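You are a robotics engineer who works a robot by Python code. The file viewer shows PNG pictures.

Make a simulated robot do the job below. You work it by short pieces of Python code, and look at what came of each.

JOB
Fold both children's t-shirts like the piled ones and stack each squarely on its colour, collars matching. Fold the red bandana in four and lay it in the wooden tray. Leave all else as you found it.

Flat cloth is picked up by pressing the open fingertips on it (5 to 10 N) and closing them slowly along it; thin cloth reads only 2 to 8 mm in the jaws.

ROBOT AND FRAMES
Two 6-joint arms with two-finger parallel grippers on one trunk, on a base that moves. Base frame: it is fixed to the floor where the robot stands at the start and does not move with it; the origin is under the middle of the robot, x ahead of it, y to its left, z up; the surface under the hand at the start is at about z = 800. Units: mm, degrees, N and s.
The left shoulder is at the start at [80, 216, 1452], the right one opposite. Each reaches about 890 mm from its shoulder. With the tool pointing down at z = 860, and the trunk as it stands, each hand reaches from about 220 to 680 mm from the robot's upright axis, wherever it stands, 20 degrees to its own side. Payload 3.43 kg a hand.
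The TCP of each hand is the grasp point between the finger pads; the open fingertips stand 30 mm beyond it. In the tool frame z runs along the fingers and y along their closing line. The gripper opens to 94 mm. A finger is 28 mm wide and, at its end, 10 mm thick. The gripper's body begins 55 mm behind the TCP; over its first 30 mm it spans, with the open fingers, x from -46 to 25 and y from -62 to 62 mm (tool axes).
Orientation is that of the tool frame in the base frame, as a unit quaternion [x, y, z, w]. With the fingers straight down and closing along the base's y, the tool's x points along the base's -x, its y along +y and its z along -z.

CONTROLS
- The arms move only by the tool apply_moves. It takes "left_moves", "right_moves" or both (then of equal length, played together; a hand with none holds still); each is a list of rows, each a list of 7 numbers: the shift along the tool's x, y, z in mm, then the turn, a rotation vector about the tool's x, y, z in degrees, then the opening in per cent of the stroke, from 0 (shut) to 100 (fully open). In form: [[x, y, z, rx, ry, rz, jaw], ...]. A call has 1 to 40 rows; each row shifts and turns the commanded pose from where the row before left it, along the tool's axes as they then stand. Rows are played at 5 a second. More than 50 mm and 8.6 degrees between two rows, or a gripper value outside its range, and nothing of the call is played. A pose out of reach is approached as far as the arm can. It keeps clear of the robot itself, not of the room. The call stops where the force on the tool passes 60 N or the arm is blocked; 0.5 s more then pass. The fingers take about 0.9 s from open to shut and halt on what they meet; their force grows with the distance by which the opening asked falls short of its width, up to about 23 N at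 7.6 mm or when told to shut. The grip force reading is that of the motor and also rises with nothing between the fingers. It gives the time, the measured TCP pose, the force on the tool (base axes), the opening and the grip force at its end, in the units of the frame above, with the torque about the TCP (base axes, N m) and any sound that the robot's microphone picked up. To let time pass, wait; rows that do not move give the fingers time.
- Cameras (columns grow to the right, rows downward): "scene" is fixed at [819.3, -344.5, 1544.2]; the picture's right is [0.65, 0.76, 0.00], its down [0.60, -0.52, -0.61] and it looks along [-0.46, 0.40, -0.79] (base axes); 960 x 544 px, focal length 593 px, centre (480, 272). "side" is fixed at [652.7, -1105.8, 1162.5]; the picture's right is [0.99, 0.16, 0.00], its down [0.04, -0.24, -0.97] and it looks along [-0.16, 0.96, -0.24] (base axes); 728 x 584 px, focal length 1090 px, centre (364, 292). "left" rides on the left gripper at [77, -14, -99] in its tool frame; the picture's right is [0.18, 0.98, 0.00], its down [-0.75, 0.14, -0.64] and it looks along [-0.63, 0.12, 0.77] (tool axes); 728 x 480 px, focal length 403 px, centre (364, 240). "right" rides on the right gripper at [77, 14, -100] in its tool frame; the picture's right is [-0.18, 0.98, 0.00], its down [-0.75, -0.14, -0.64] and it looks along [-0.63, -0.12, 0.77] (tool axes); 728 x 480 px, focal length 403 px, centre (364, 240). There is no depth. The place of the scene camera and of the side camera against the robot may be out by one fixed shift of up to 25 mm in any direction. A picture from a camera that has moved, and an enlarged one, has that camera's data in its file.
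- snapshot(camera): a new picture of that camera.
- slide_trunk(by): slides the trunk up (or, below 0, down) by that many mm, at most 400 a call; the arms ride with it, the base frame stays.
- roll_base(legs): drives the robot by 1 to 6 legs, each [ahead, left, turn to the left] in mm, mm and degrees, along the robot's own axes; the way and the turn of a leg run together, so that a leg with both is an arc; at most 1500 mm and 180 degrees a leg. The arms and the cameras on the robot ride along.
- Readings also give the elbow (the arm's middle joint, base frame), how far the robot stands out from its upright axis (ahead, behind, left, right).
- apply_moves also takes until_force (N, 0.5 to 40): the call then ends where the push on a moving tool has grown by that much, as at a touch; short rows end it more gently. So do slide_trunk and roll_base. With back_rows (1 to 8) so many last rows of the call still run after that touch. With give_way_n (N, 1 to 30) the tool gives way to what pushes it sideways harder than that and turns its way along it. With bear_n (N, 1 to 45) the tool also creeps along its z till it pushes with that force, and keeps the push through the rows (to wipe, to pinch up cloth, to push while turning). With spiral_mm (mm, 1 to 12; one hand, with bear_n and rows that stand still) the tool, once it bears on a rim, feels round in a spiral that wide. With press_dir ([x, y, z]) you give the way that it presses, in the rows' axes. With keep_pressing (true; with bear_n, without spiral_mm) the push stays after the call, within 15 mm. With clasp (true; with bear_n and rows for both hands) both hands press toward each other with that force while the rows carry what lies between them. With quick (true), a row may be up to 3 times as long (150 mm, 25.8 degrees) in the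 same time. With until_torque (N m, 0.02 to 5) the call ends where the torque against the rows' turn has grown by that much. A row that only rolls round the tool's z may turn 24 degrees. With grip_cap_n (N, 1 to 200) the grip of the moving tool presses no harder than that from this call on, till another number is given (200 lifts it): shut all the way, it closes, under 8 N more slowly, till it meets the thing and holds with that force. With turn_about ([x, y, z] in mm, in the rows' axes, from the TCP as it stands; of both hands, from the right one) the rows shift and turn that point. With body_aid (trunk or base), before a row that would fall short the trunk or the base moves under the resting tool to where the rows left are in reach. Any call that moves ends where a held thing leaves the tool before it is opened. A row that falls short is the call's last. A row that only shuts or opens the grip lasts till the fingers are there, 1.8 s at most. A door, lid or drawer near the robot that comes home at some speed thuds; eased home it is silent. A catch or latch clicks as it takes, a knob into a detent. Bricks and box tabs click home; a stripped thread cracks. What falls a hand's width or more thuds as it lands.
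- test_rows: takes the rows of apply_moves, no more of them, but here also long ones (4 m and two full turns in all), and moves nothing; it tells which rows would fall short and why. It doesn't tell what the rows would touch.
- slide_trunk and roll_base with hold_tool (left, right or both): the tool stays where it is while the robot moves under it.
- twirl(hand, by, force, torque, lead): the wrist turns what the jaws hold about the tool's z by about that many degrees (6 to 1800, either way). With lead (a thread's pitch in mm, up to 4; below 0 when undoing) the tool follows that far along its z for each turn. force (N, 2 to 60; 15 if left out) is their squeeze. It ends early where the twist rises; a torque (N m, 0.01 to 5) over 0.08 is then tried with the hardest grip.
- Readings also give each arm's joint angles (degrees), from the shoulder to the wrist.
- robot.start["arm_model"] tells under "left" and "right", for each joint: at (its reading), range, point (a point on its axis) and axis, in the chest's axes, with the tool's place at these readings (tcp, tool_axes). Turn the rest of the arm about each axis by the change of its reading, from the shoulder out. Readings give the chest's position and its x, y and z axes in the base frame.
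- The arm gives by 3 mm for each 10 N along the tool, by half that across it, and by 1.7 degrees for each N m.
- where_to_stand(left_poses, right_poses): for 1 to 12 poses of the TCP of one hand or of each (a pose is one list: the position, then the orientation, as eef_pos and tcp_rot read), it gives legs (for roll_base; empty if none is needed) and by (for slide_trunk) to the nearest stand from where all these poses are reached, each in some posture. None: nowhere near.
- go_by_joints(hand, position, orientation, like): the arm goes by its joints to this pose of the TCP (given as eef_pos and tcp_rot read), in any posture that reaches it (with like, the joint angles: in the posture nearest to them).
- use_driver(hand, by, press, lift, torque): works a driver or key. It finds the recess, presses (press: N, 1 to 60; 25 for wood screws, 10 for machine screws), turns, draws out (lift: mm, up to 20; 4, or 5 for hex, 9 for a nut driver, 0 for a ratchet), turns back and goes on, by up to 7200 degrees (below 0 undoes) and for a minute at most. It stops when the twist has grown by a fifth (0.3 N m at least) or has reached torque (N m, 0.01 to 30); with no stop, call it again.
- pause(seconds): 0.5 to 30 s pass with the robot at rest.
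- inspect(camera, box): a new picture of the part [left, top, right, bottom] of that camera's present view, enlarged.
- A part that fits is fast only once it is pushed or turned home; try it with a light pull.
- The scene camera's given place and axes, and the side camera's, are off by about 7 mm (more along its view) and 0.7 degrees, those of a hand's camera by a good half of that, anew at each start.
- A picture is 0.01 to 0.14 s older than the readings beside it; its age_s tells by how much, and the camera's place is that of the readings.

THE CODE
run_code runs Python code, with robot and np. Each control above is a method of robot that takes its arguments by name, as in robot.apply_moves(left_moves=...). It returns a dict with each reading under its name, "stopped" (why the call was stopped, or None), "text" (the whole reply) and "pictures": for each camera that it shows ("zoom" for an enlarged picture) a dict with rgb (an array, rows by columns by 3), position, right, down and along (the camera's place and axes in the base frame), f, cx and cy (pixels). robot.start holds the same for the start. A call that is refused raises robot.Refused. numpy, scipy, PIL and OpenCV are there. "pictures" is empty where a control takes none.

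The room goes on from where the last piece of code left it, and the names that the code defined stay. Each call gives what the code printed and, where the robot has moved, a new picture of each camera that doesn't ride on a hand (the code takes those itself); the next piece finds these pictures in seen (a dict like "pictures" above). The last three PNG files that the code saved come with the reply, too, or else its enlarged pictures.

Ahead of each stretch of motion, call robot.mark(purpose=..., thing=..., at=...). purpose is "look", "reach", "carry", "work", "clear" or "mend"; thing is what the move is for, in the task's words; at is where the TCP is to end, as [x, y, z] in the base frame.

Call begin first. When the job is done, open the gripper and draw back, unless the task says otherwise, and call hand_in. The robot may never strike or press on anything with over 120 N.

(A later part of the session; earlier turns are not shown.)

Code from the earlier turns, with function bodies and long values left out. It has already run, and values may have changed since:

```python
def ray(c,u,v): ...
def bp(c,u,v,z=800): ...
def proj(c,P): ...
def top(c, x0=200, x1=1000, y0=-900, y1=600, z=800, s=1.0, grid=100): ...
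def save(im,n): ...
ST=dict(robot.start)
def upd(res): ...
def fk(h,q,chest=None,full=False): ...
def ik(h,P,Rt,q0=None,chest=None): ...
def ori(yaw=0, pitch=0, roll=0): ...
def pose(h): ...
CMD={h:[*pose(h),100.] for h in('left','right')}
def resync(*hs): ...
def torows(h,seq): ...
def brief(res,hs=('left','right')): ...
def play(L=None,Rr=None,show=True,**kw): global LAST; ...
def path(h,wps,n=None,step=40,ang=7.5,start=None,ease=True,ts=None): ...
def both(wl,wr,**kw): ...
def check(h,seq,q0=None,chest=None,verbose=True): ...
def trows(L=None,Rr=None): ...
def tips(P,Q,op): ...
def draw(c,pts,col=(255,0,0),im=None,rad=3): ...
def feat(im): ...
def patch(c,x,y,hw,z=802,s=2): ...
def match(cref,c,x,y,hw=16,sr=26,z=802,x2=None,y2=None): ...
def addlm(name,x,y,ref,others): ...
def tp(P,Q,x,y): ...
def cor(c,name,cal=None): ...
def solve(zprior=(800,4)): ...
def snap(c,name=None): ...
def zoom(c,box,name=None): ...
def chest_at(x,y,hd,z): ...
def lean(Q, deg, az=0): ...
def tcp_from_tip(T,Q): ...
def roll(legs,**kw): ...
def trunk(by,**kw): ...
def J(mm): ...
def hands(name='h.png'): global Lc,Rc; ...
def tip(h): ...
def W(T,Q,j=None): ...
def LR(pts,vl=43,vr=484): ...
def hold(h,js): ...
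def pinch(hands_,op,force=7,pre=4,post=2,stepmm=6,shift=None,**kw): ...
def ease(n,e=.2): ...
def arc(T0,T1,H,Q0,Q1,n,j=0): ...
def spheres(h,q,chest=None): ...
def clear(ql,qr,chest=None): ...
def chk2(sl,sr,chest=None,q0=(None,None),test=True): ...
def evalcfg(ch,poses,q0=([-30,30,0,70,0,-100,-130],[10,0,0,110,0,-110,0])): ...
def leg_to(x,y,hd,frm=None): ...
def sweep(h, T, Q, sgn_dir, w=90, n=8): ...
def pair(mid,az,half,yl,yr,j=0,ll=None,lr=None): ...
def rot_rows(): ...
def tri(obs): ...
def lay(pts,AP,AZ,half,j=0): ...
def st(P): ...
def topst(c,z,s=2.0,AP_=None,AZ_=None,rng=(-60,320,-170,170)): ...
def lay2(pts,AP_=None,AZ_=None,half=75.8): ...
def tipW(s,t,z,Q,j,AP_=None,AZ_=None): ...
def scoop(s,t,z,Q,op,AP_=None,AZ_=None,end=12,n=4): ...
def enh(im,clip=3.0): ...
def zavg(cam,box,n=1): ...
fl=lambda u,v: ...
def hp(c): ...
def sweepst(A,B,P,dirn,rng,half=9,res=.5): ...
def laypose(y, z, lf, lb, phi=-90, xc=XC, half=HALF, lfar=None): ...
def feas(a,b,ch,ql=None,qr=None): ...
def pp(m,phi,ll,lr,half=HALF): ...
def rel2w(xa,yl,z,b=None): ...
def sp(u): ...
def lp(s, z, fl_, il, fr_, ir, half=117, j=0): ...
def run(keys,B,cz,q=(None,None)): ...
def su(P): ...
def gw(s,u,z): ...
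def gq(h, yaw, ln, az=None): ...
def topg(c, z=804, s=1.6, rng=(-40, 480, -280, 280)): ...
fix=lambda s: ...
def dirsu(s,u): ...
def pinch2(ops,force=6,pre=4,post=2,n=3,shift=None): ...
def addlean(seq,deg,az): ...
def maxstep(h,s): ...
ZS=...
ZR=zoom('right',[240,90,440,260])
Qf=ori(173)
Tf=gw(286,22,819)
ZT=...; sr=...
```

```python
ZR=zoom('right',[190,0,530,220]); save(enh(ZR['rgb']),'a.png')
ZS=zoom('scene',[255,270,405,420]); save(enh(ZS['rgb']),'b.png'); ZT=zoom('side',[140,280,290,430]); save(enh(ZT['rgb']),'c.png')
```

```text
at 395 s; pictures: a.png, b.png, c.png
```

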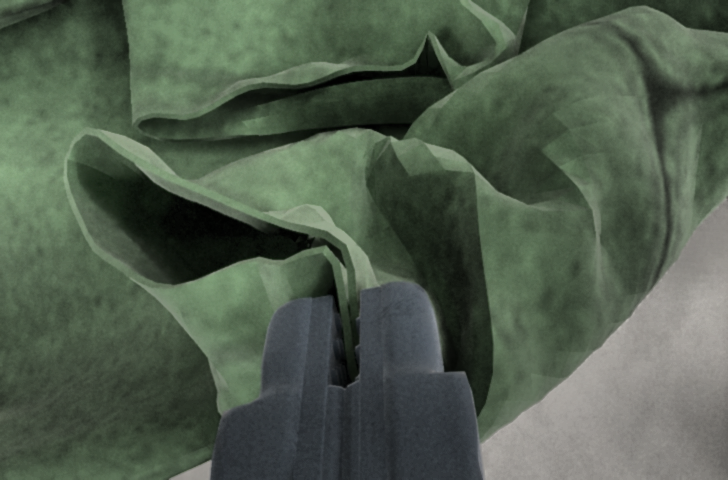

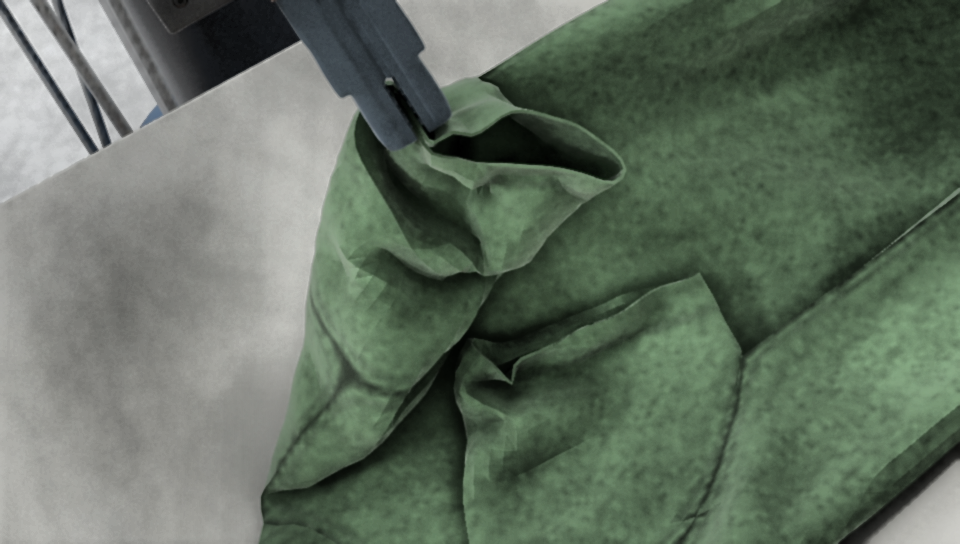

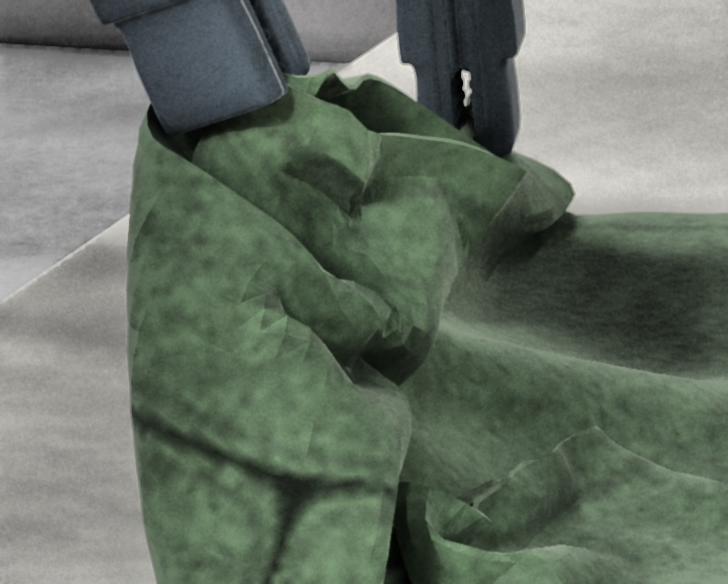

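```python
resync()
wr=[W(gw(285,-85,902),lean(ori(150),18,10),0),W(gw(272,-45,872),lean(ori(122),8,10),0),W(gw(268,-16,822),lean(ori(112),-10,22),0)]
wl=[W(gw(32,-84,830),gq('left',10,2),0),W(gw(33,-68,826),gq('left',10,-3),0),W(gw(34,-55,812),gq('left',10,-9),0)]
sl=path('left',wl,n=15,ts=[.3,.62,1]); sr=path('right',wr,n=15,ts=[.3,.62,1]); print(maxstep('right',sr))
if chk2(sl,sr):
    robot.mark(purpose='work',thing='green t-shirt, fold the near side in',at=[float(x) for x in sr[-1][0]])
    play(sl,sr); hands(); ZT=zoom('side',[165,290,445,500]); save(enh(ZT['rgb']),'b.png'); Sc=snap('scene'); save(enh(topg(Sc,z=808,s=2.0,rng=(-40,480,-220,160))),'t.png')
```

```text
(np.float64(13.6), np.float64(6.9))
left n 15 worst 0.0 min [ -17.  -14.    0.  105.   -1. -114.  -75.] max [ -14.   -0.    0.  122.    2. -105.  -73.] maxstep 1.7
right n 15 worst 0.0 min [ -27.  -24.    0.   97.  -10. -115. -138.] max [-18.   8.   0. 143.   1. -99. -84.] maxstep 6.0
clearance min 125 at 13 end 126
every row is in reach
t 398.4 stopped: None
  left [365.3  48.4 841.4] z-ax [-0.15 -0.03 -0.99] y-ax [ 0.97  0.17 -0.16] F [-1.7, -0.2, 0.6] open 3.8 grip 22.8 q [-13.6, -0.4, 0.0, 105.4, 2.3, -113.7, -75.2] err [-0.1  0.6 -0.2]
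  right [ 443.6 -174.6  851.9] z-ax [-0.16 -0.07 -0.98] y-ax [-0.91 -0.37  0.18] F [0.2, -0.6, -0.9] open 2.6 grip 22.9 q [-17.8, 8.1, 0.0, 97.1, 1.1, -115.2, -84.5] err [-1.   0.2  0.4]
at 398 s; pictures: scene, side, h.png, b.png, t.png
```

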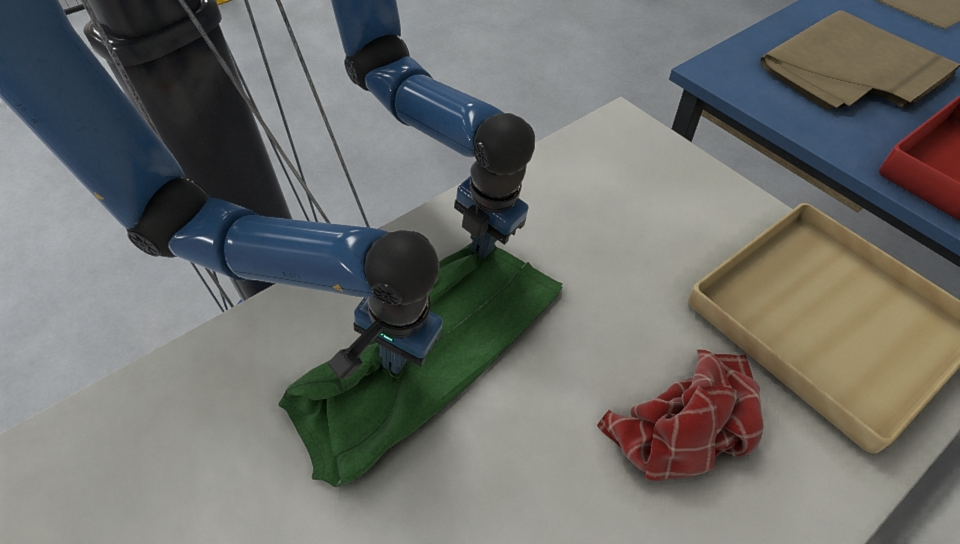

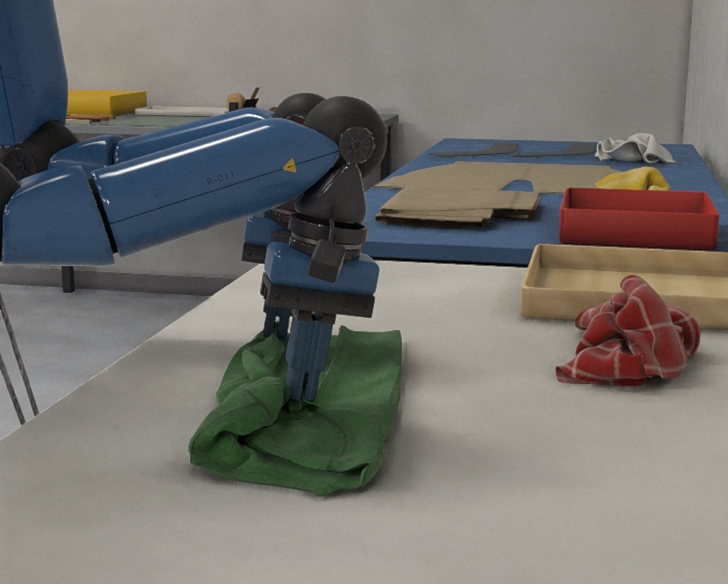

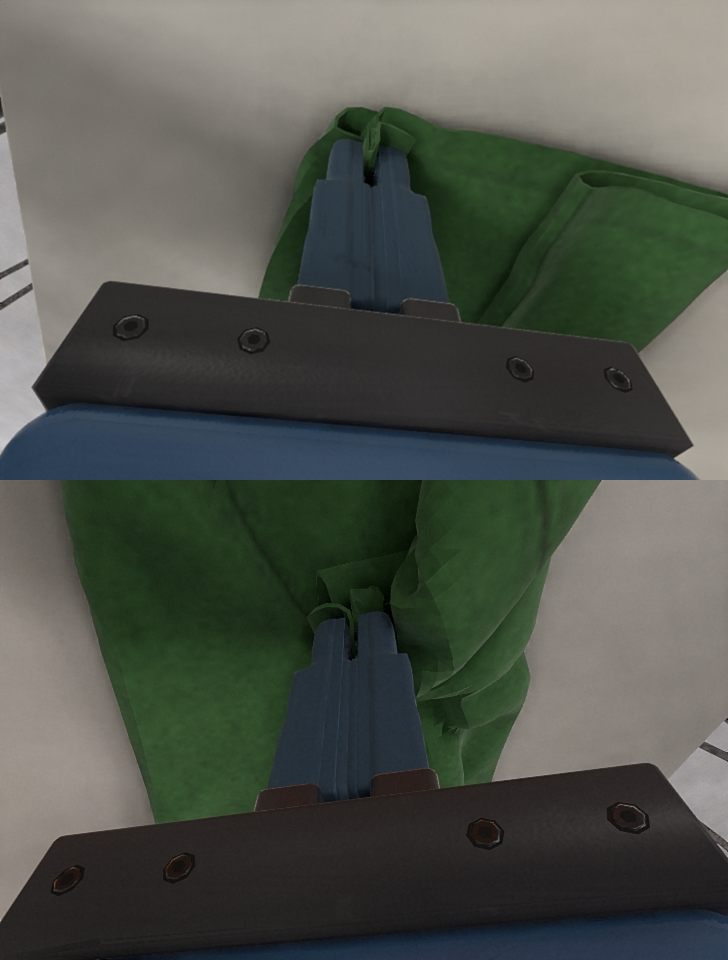

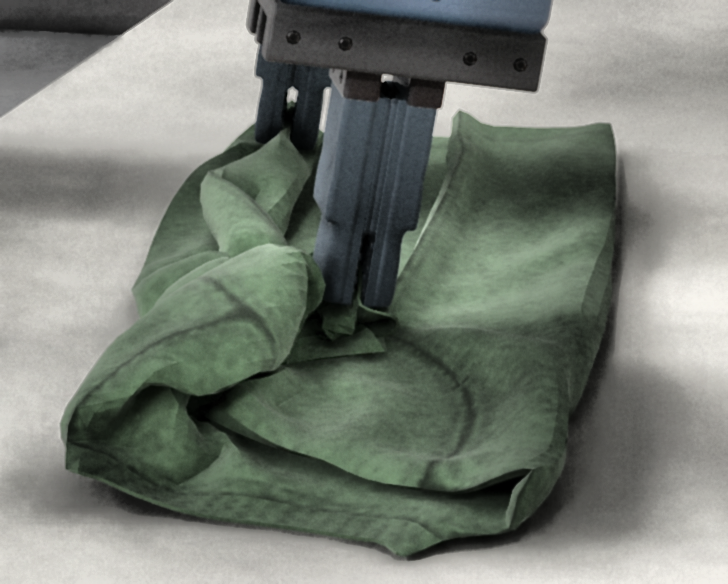

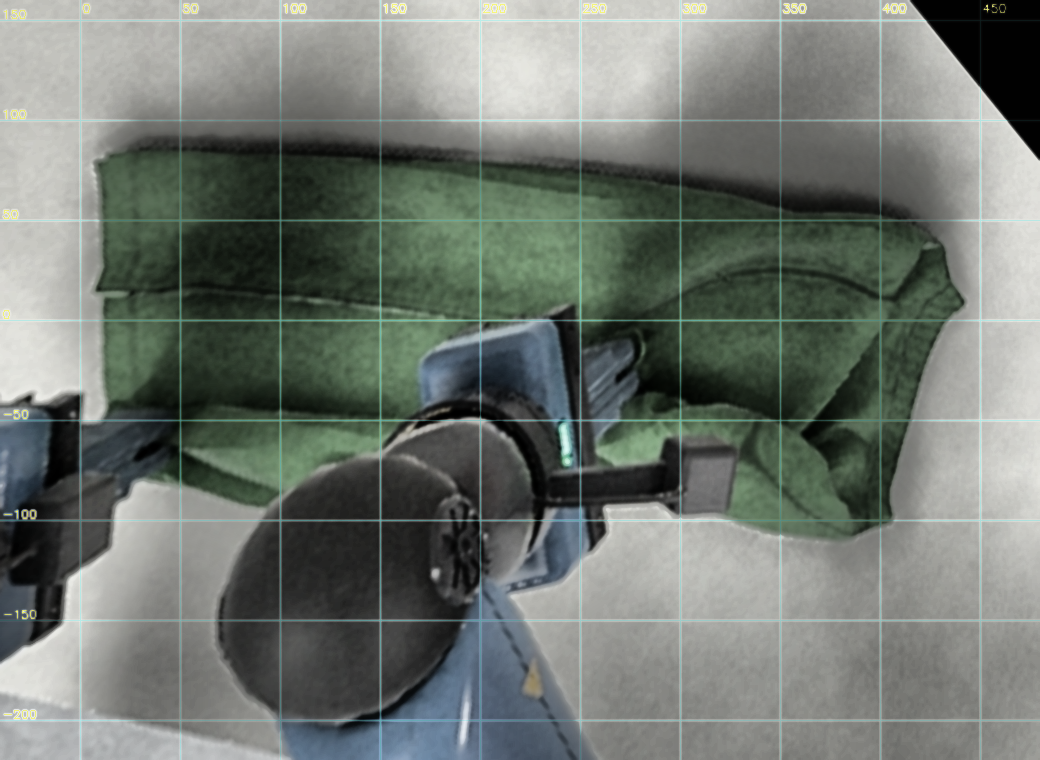

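```python
resync('right')
P,Q=CMD['right'][:2]
robot.mark(purpose='mend',thing='green t-shirt, near cuff',at=[float(x) for x in P+[0,0,3]])
play(None,[(P+[0,0,1],Q,J(16)),(P+[0,0,2],Q,J(22)),(P+[0,0,3],Q,J(22))])
ZR=zoom('right',[240,40,540,280]); save(enh(ZR['rgb']),'a.png'); ZT=zoom('side',[200,335,360,465]); save(enh(ZT['rgb']),'b.png'); ZL=zoom('left',[230,90,530,330]); 
ZS=zoom('scene',[270,310,440,450]); save(enh(ZS['rgb']),'c.png')
```

```text
t 399.6 stopped: None
  right [ 444.3 -174.6  853.1] z-ax [-0.16 -0.06 -0.98] y-ax [-0.91 -0.37  0.17] F [-0.2, -0.4, -1.2] open 21.8 grip 0.0 q [-17.7, 8.2, 0.0, 97.2, 1.1, -115.3, -84.6] err [ 0.7  0.  -1.8]
at 400 s; pictures: scene, side, a.png, b.png, c.png
```

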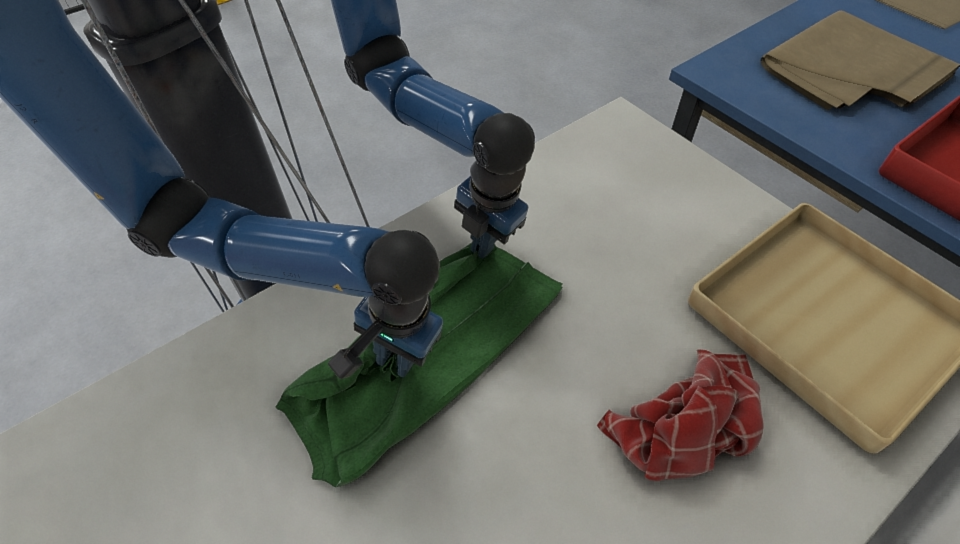

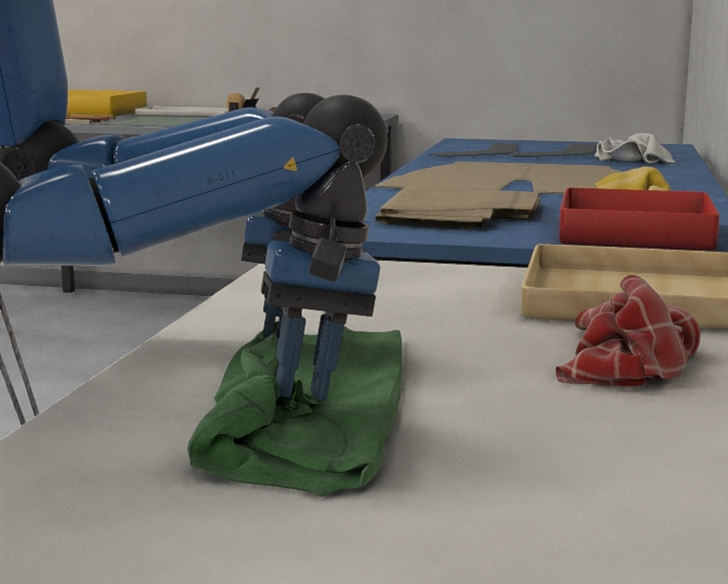

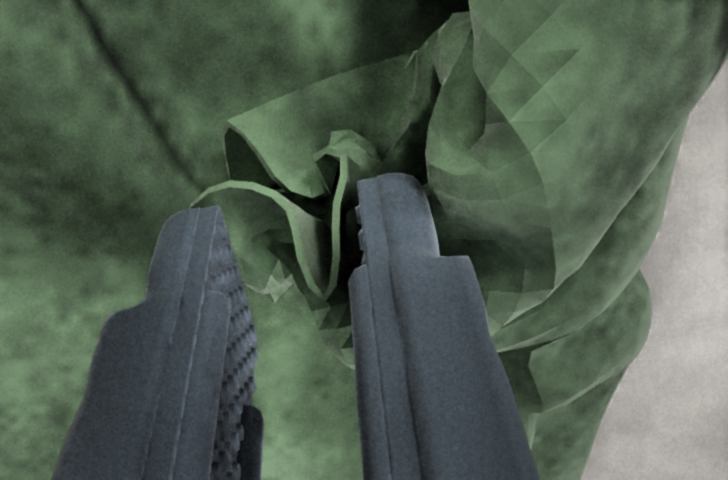

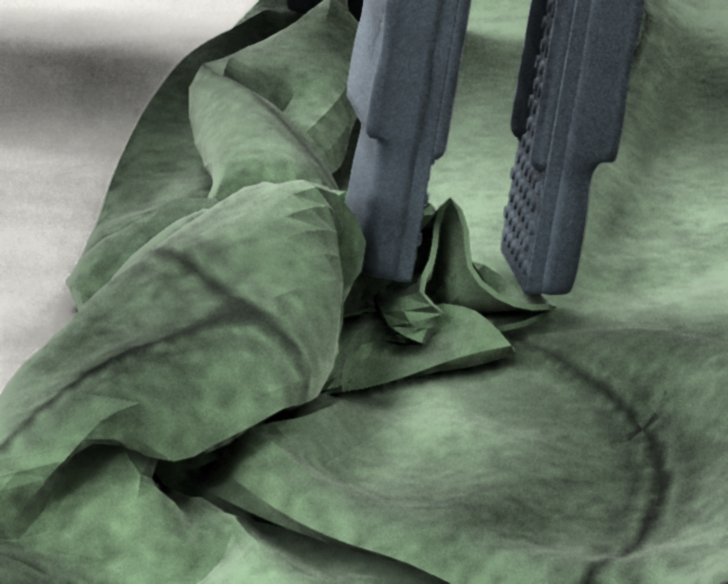

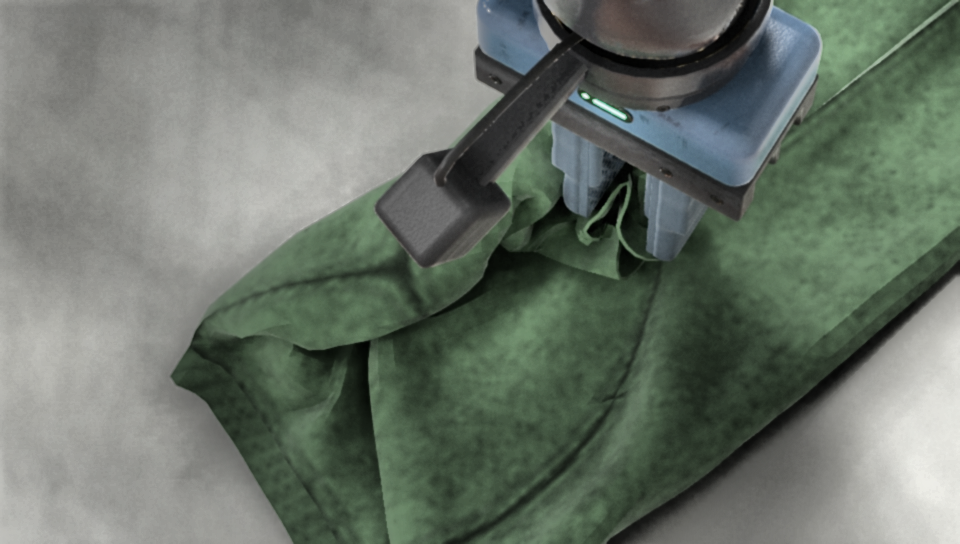

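```python
X,r=tri([(ZR,(325,298)),(ZT,(450,200)),(ZS,(630,178))]); P,Q=pose('right'); print(su(X),r,Q.inv().apply(X-P).round(1))
for a,b,c in [((345,135),(425,340),(583,240)),((228,121),(513,349),(618,278))]:
    X2,r=tri([(ZR,a),(ZT,b),(ZS,c)]); print(su(X2),r,Q.inv().apply(X2-P).round(1))
X2,r=tri([(ZT,(235,312)),(ZS,(385,268))]); print('junction',su(X2),r)
X2,r=tri([(ZT,(265,183)),(ZR,(555,290))]); print('rim',su(X2),r,Q.inv().apply(X2-P).round(1))
```

```text
[268. -19. 836.] [1.4 0.9 0.6] [-0.8  4.7 18.2]
[287. -25. 814.] [2.5 2.5 0.4] [17.4 10.6 41.7]
[290.  -6. 812.] [1.4 1.3 0.4] [23.7 -7.2 40.1]
junction [344. -56. 840.] [0.7 0.7]
rim [270. -56. 841.] [1.3 1.3] [-6.1 42.2 19.3]
at 400 s; pictures: none, as the robot has not moved
```

```python
resync('right'); P,Q=CMD['right'][:2]
Q2=lean(Q,4,10); T=tip('right')+Q.apply([7,3.5,0.5])
sr=[W(T,Q2,J(20)),W(T,Q2,J(14))]+[W(T,Q2,0)]*3
play(None,sr)
wr=[W(gw(288,-30,870),lean(ori(118),7,10),0),W(gw(325,-55,925),lean(ori(125),17,10),0)]
wl=[W(gw(32,-62,822),gq('left',10,-4),0),W(gw(30,-76,832),gq('left',10,0),0)]
resync('left')
sl=path('left',wl,n=10,ts=[.45,1]); sr=path('right',wr,n=10,ts=[.45,1])
if ST['right_gripper_force']>5 and chk2(sl,sr):
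    robot.mark(purpose='mend',thing='green t-shirt, near sleeve',at=[float(x) for x in sr[-1][0]])
    play(sl,sr); hands(); ZT=zoom('side',[165,270,445,500]); save(enh(ZT['rgb']),'b.png'); ZS=zoom('scene',[250,290,440,470]); save(enh(ZS['rgb']),'c.png')
```

```text
t 405.7 stopped: None
  right [ 441.4 -183.1  855.8] z-ax [-0.09 -0.05 -0.99] y-ax [-0.92 -0.38  0.1 ] F [-1.1, 0.6, -1.1] open 3.2 grip 3.7 q [-17.4, 5.1, 0.0, 101.8, -0.2, -113.1, -85.3] err [-0.2 -0.3  2.3]
at 406 s; pictures: scene, side
```

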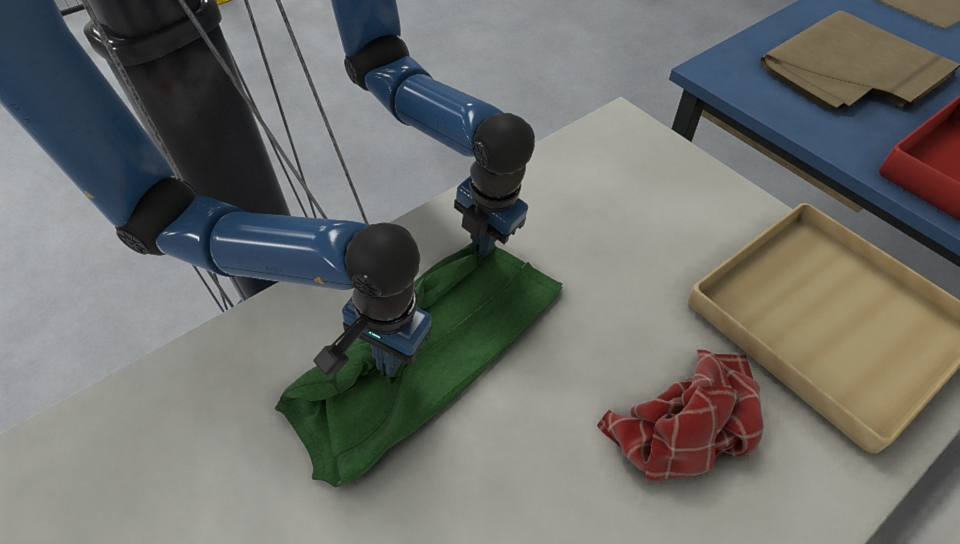

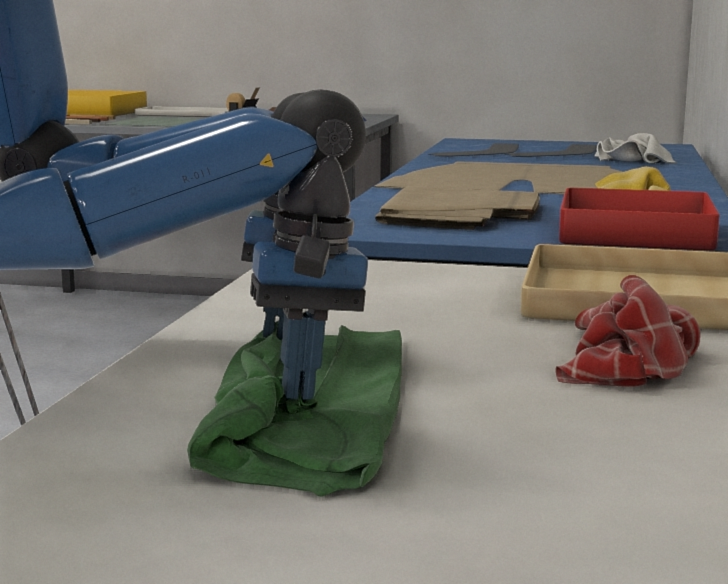

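```python
r=upd(robot.pause(seconds=0.5)); print(r['right_opening'],r['right_gripper_force'])
ZR=zoom('right',[270,70,440,210]); save(enh(ZR['rgb']),'a.png')
```

```text
3.2 4.2
at 406 s; pictures: scene, side, a.png
```

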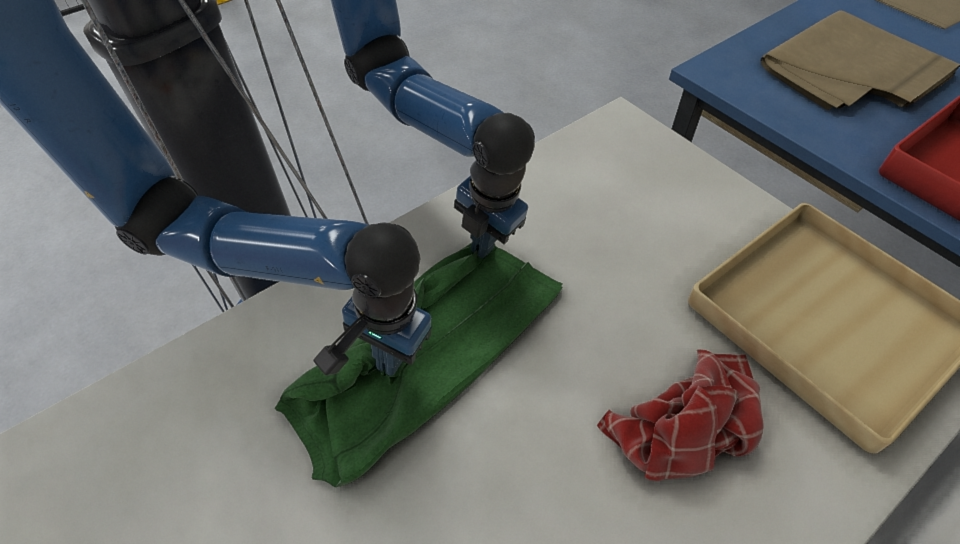

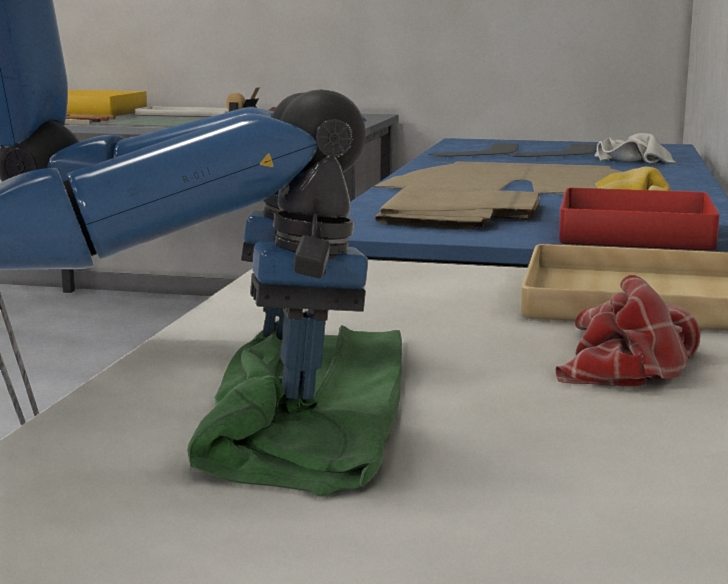

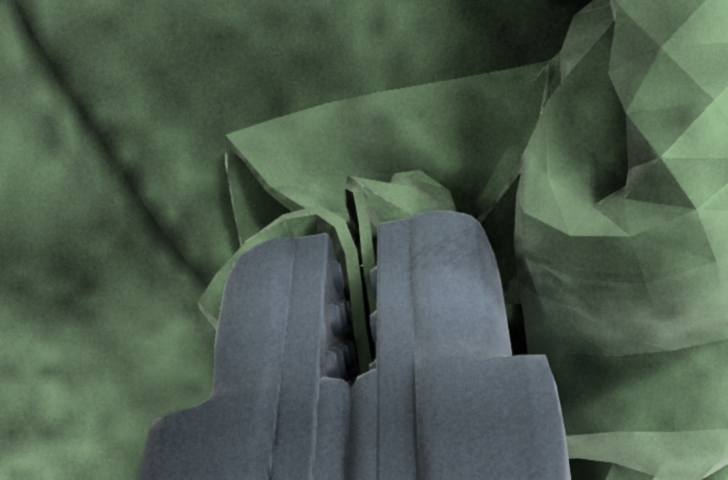

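```python
resync()
sl=path('left',wl,n=10,ts=[.45,1]); sr=path('right',wr,n=10,ts=[.45,1])
if chk2(sl,sr):
    robot.mark(purpose='mend',thing='green t-shirt, near sleeve',at=[float(x) for x in sr[-1][0]])
    play(sl,sr); hands(); ZT=zoom('side',[165,270,445,500]); save(enh(ZT['rgb']),'b.png'); ZS=zoom('scene',[250,290,440,470]); save(enh(ZS['rgb']),'c.png')
```

```text
left n 10 worst 0.0 min [ -16.   -9.    0.  106.    0. -113.  -75.] max [ -14.   -1.    0.  118.    2. -109.  -74.] maxstep 1.6
right n 10 worst 0.0 min [ -18.  -12.    0.  103.   -4. -113. -104.] max [ -13.    4.    0.  137.   -0. -108.  -86.] maxstep 4.7
clearance min 133 at 0 end 197
every row is in reach
t 408.7 stopped: None
  left [339.7  46.8 861.7] z-ax [-0.  0. -1.] y-ax [ 0.99  0.17 -0.  ] F [0.9, 0.8, -0.7] open 3.8 grip 23.3 q [-15.8, -8.4, 0.0, 117.8, 0.0, -109.7, -74.1] err [ 0.3 -0.5 -0.3]
  right [ 402.4 -240.2  953.4] z-ax [ 0.29  0.05 -0.96] y-ax [-0.78 -0.57 -0.26] F [0.1, 0.1, -1.0] open 2.9 grip 3.4 q [-13.8, -11.5, 0.0, 136.6, -4.3, -108.6, -103.5] err [-0.2  0.9 -0.3]
at 409 s; pictures: scene, side, h.png, b.png, c.png
```

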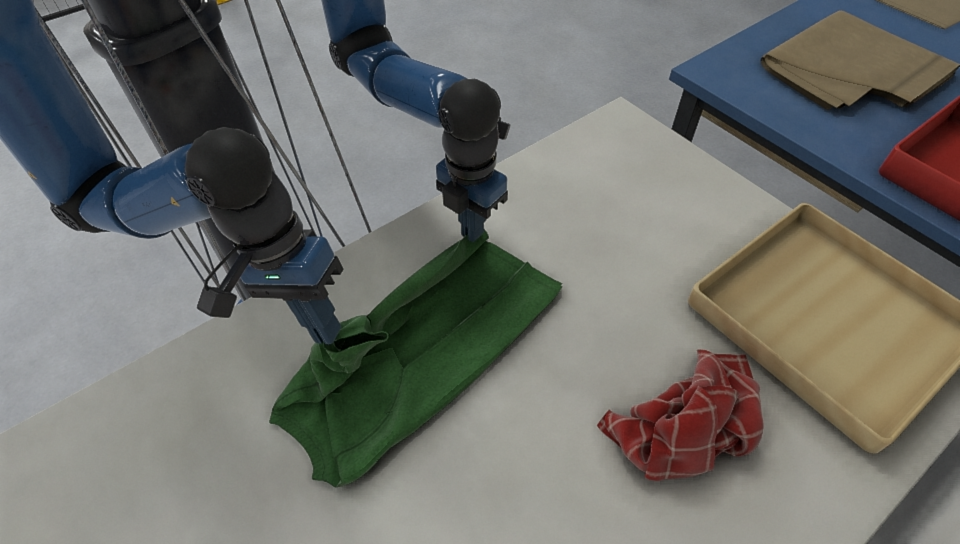

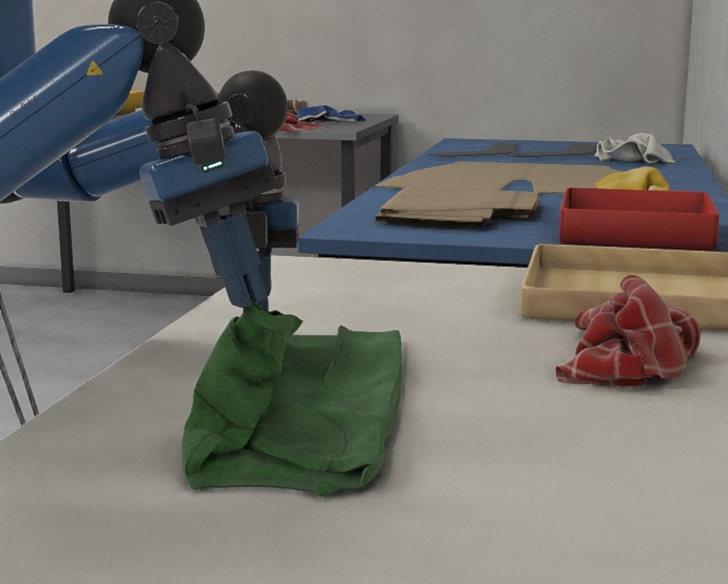

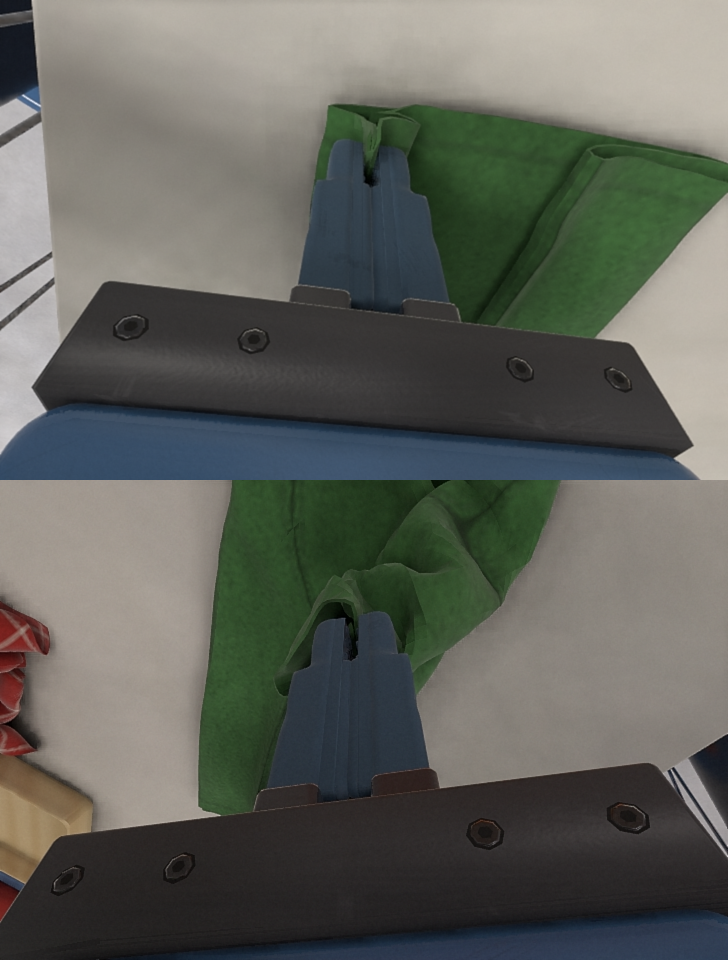

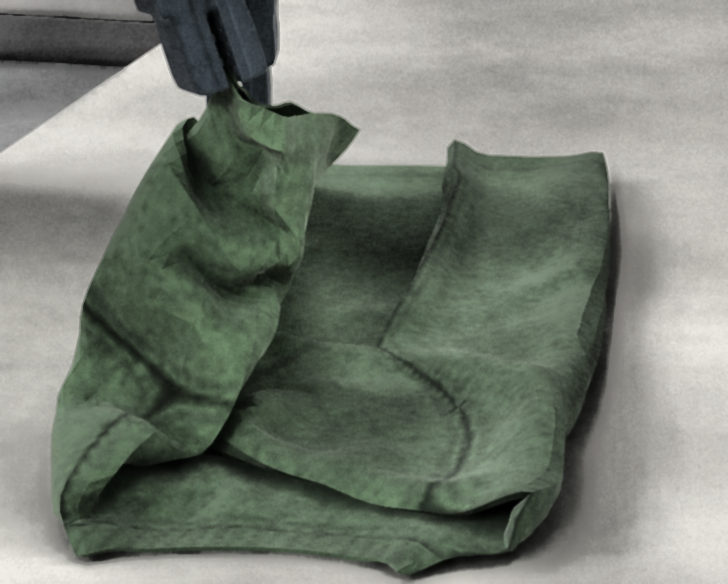

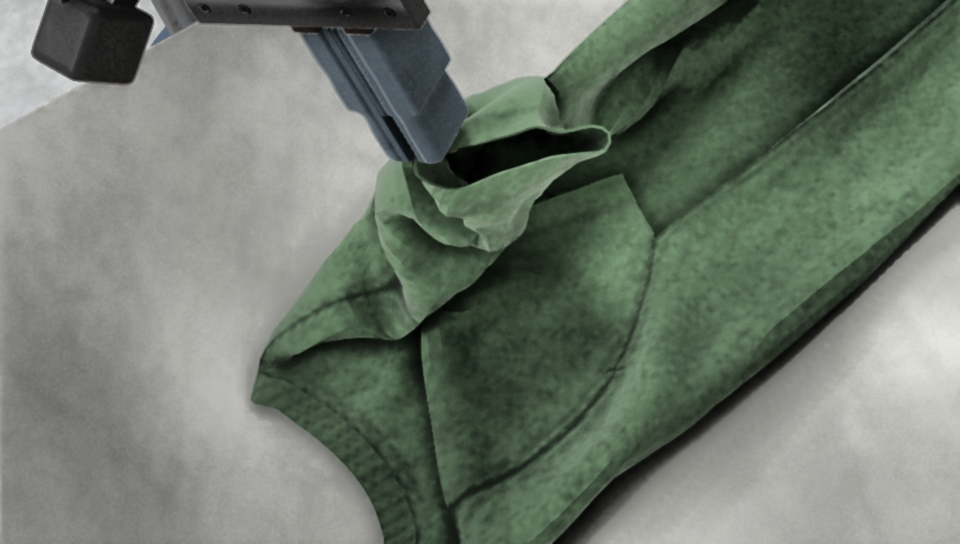

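```python
resync()
wr=[W(gw(335,-75,968),lean(ori(130),24,10),0)]
sr=path('right',wr,n=5); sl=hold('left',[0]*5)
if chk2(sl,sr):
    robot.mark(purpose='mend',thing='green t-shirt, near sleeve',at=[float(x) for x in sr[-1][0]])
    play(None,sr); hands(); ZT=zoom('side',[145,240,445,500]); save(enh(ZT['rgb']),'b.png'); ZS=zoom('scene',[240,280,440,470]); save(enh(ZS['rgb']),'c.png')
```

```text
left n 5 worst 0.0 min [ -16.   -8.    0.  118.   -0. -110.  -74.] max [ -16.   -8.    0.  118.   -0. -110.  -74.] maxstep 0.0
right n 5 worst 2.5 min [ -14.  -16.    0.  138.   -6. -109. -110.] max [ -14.  -12.    0.  147.   -4. -108. -104.] maxstep 2.9
clearance min 197 at 0 end 205
right hand would fall short: row 5 (row 5: joint 3 at its end (1 is at the shoulder); short by 4.0 mm and 1.0 degrees; the last pose is in reach with the trunk moved by 50.0 mm; with body_aid the robot looks for a place from which the rows are in reach)
at 409 s; pictures: scene, side
```

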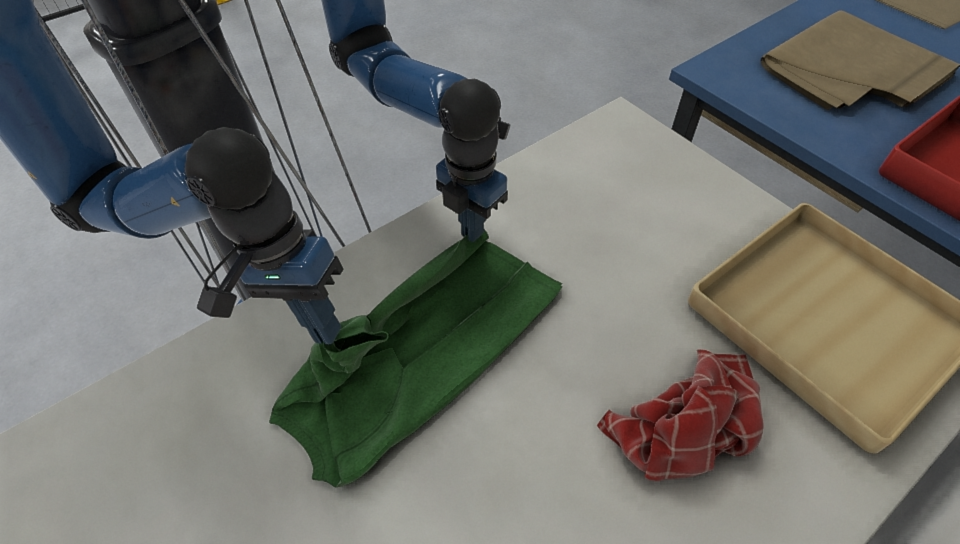

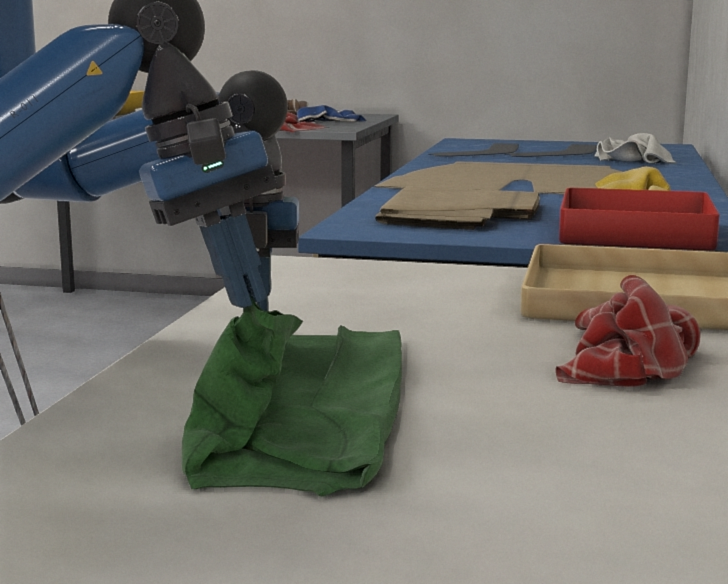

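```python
wr=[W(gw(335,-70,966),lean(ori(130),21,10),0)]
sr=path('right',wr,n=5); sl=hold('left',[0]*5)
if chk2(sl,sr):
    play(None,sr); hands(); ZT=zoom('side',[145,240,445,500]); save(enh(ZT['rgb']),'b.png'); ZS=zoom('scene',[240,280,440,470]); save(enh(ZS['rgb']),'c.png')
```

```text
left n 5 worst 0.0 min [ -16.   -8.    0.  118.   -0. -110.  -74.] max [ -16.   -8.    0.  118.   -0. -110.  -74.] maxstep 0.0
right n 5 worst 0.0 min [ -14.  -13.    0.  138.   -5. -112. -110.] max [ -13.  -12.    0.  146.   -4. -109. -104.] maxstep 2.4
clearance min 196 at 0 end 205
every row is in reach
t 410.4 stopped: None
  right [ 387.4 -253.5  993.5] z-ax [ 0.35  0.06 -0.93] y-ax [-0.71 -0.63 -0.31] F [-0.9, 2.0, -1.4] open 2.9 grip 3.4 q [-12.9, -13.3, 0.0, 145.6, -4.9, -111.8, -109.8] err [-0.2  0.4 -0.5]
at 411 s; pictures: scene, side, h.png, b.png, c.png
```

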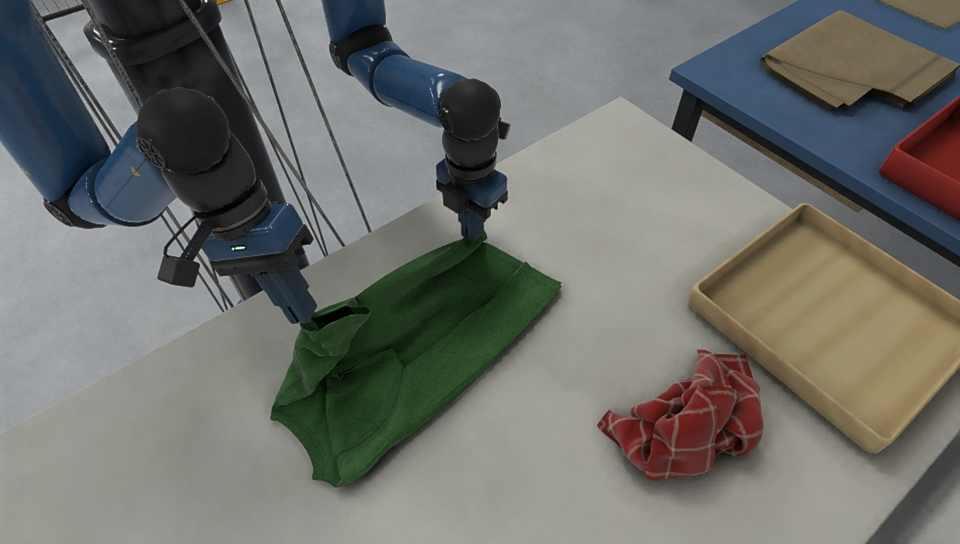

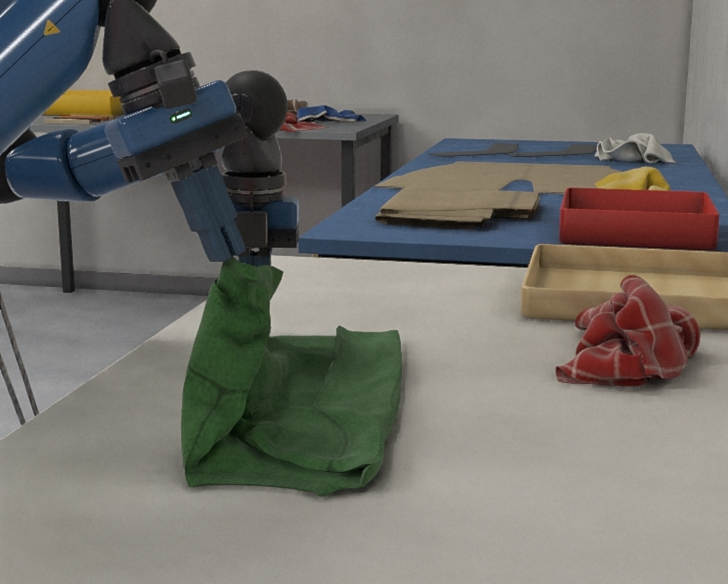

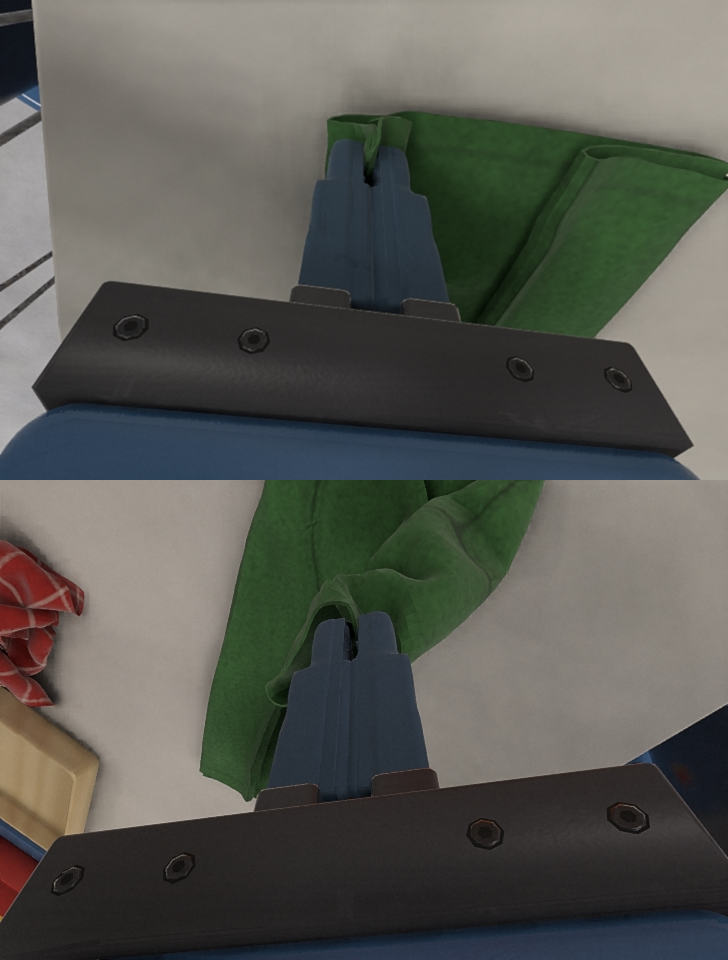

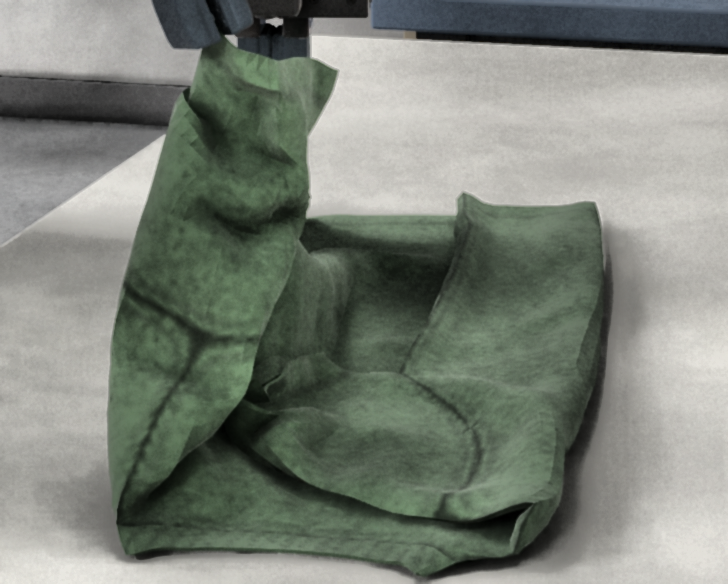

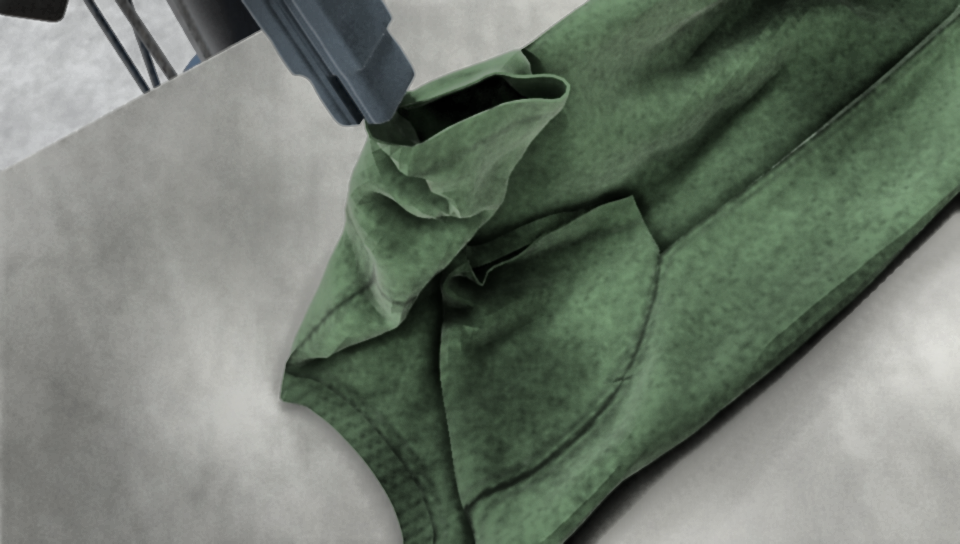

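```python
resync()
wr=[W(gw(340,-55,955),lean(ori(165),20,10),0),W(gw(346,-15,900),lean(ori(186),12,10),0),W(gw(350,12,826),lean(ori(190),-6,10),0)]
wl=[W(gw(30,-72,831),gq('left',10,0),0),W(gw(31,-58,826),gq('left',10,-3),0),W(gw(32,-42,812),gq('left',10,-9),0)]
sl=path('left',wl,n=18,ts=[.32,.65,1]); sr=path('right',wr,n=18,ts=[.32,.65,1]); print(maxstep('right',sr))
if chk2(sl,sr):
    robot.mark(purpose='work',thing='green t-shirt, fold the near side in',at=[float(x) for x in sr[-1][0]])
    play(sl,sr); hands(); ZT=zoom('side',[165,290,445,500]); save(enh(ZT['rgb']),'b.png'); Sc=snap('scene'); save(enh(topg(Sc,z=808,s=2.0,rng=(-40,480,-220,160))),'t.png')
```

```text
(np.float64(15.2), np.float64(6.7))
left n 18 worst 0.0 min [ -16.   -8.    0.  103.    0. -114.  -76.] max [ -13.    2.    0.  118.    2. -109.  -74.] maxstep 1.7
right n 18 worst 10.8 min [ -13.  -13.    0.   99.   -5. -112. -172.] max [  -6.    8.    0.  145.    0. -110. -112.] maxstep 7.0
clearance min 197 at 5 end 202
right hand would fall short: row 15, 17 (row 15: joint 6 at its end (1 is at the shoulder); short by 8.0 mm and 2.0 degrees; no clear posture reaches the last pose from here; it does with the base 71.0 mm ahead and 71.0 to the left; it does with the tool turned by [15.0, 3.0, -2.0] degrees about the base axes; with body_aid the robot looks for a place from which the rows are in reach)
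at 411 s; pictures: scene, side
```

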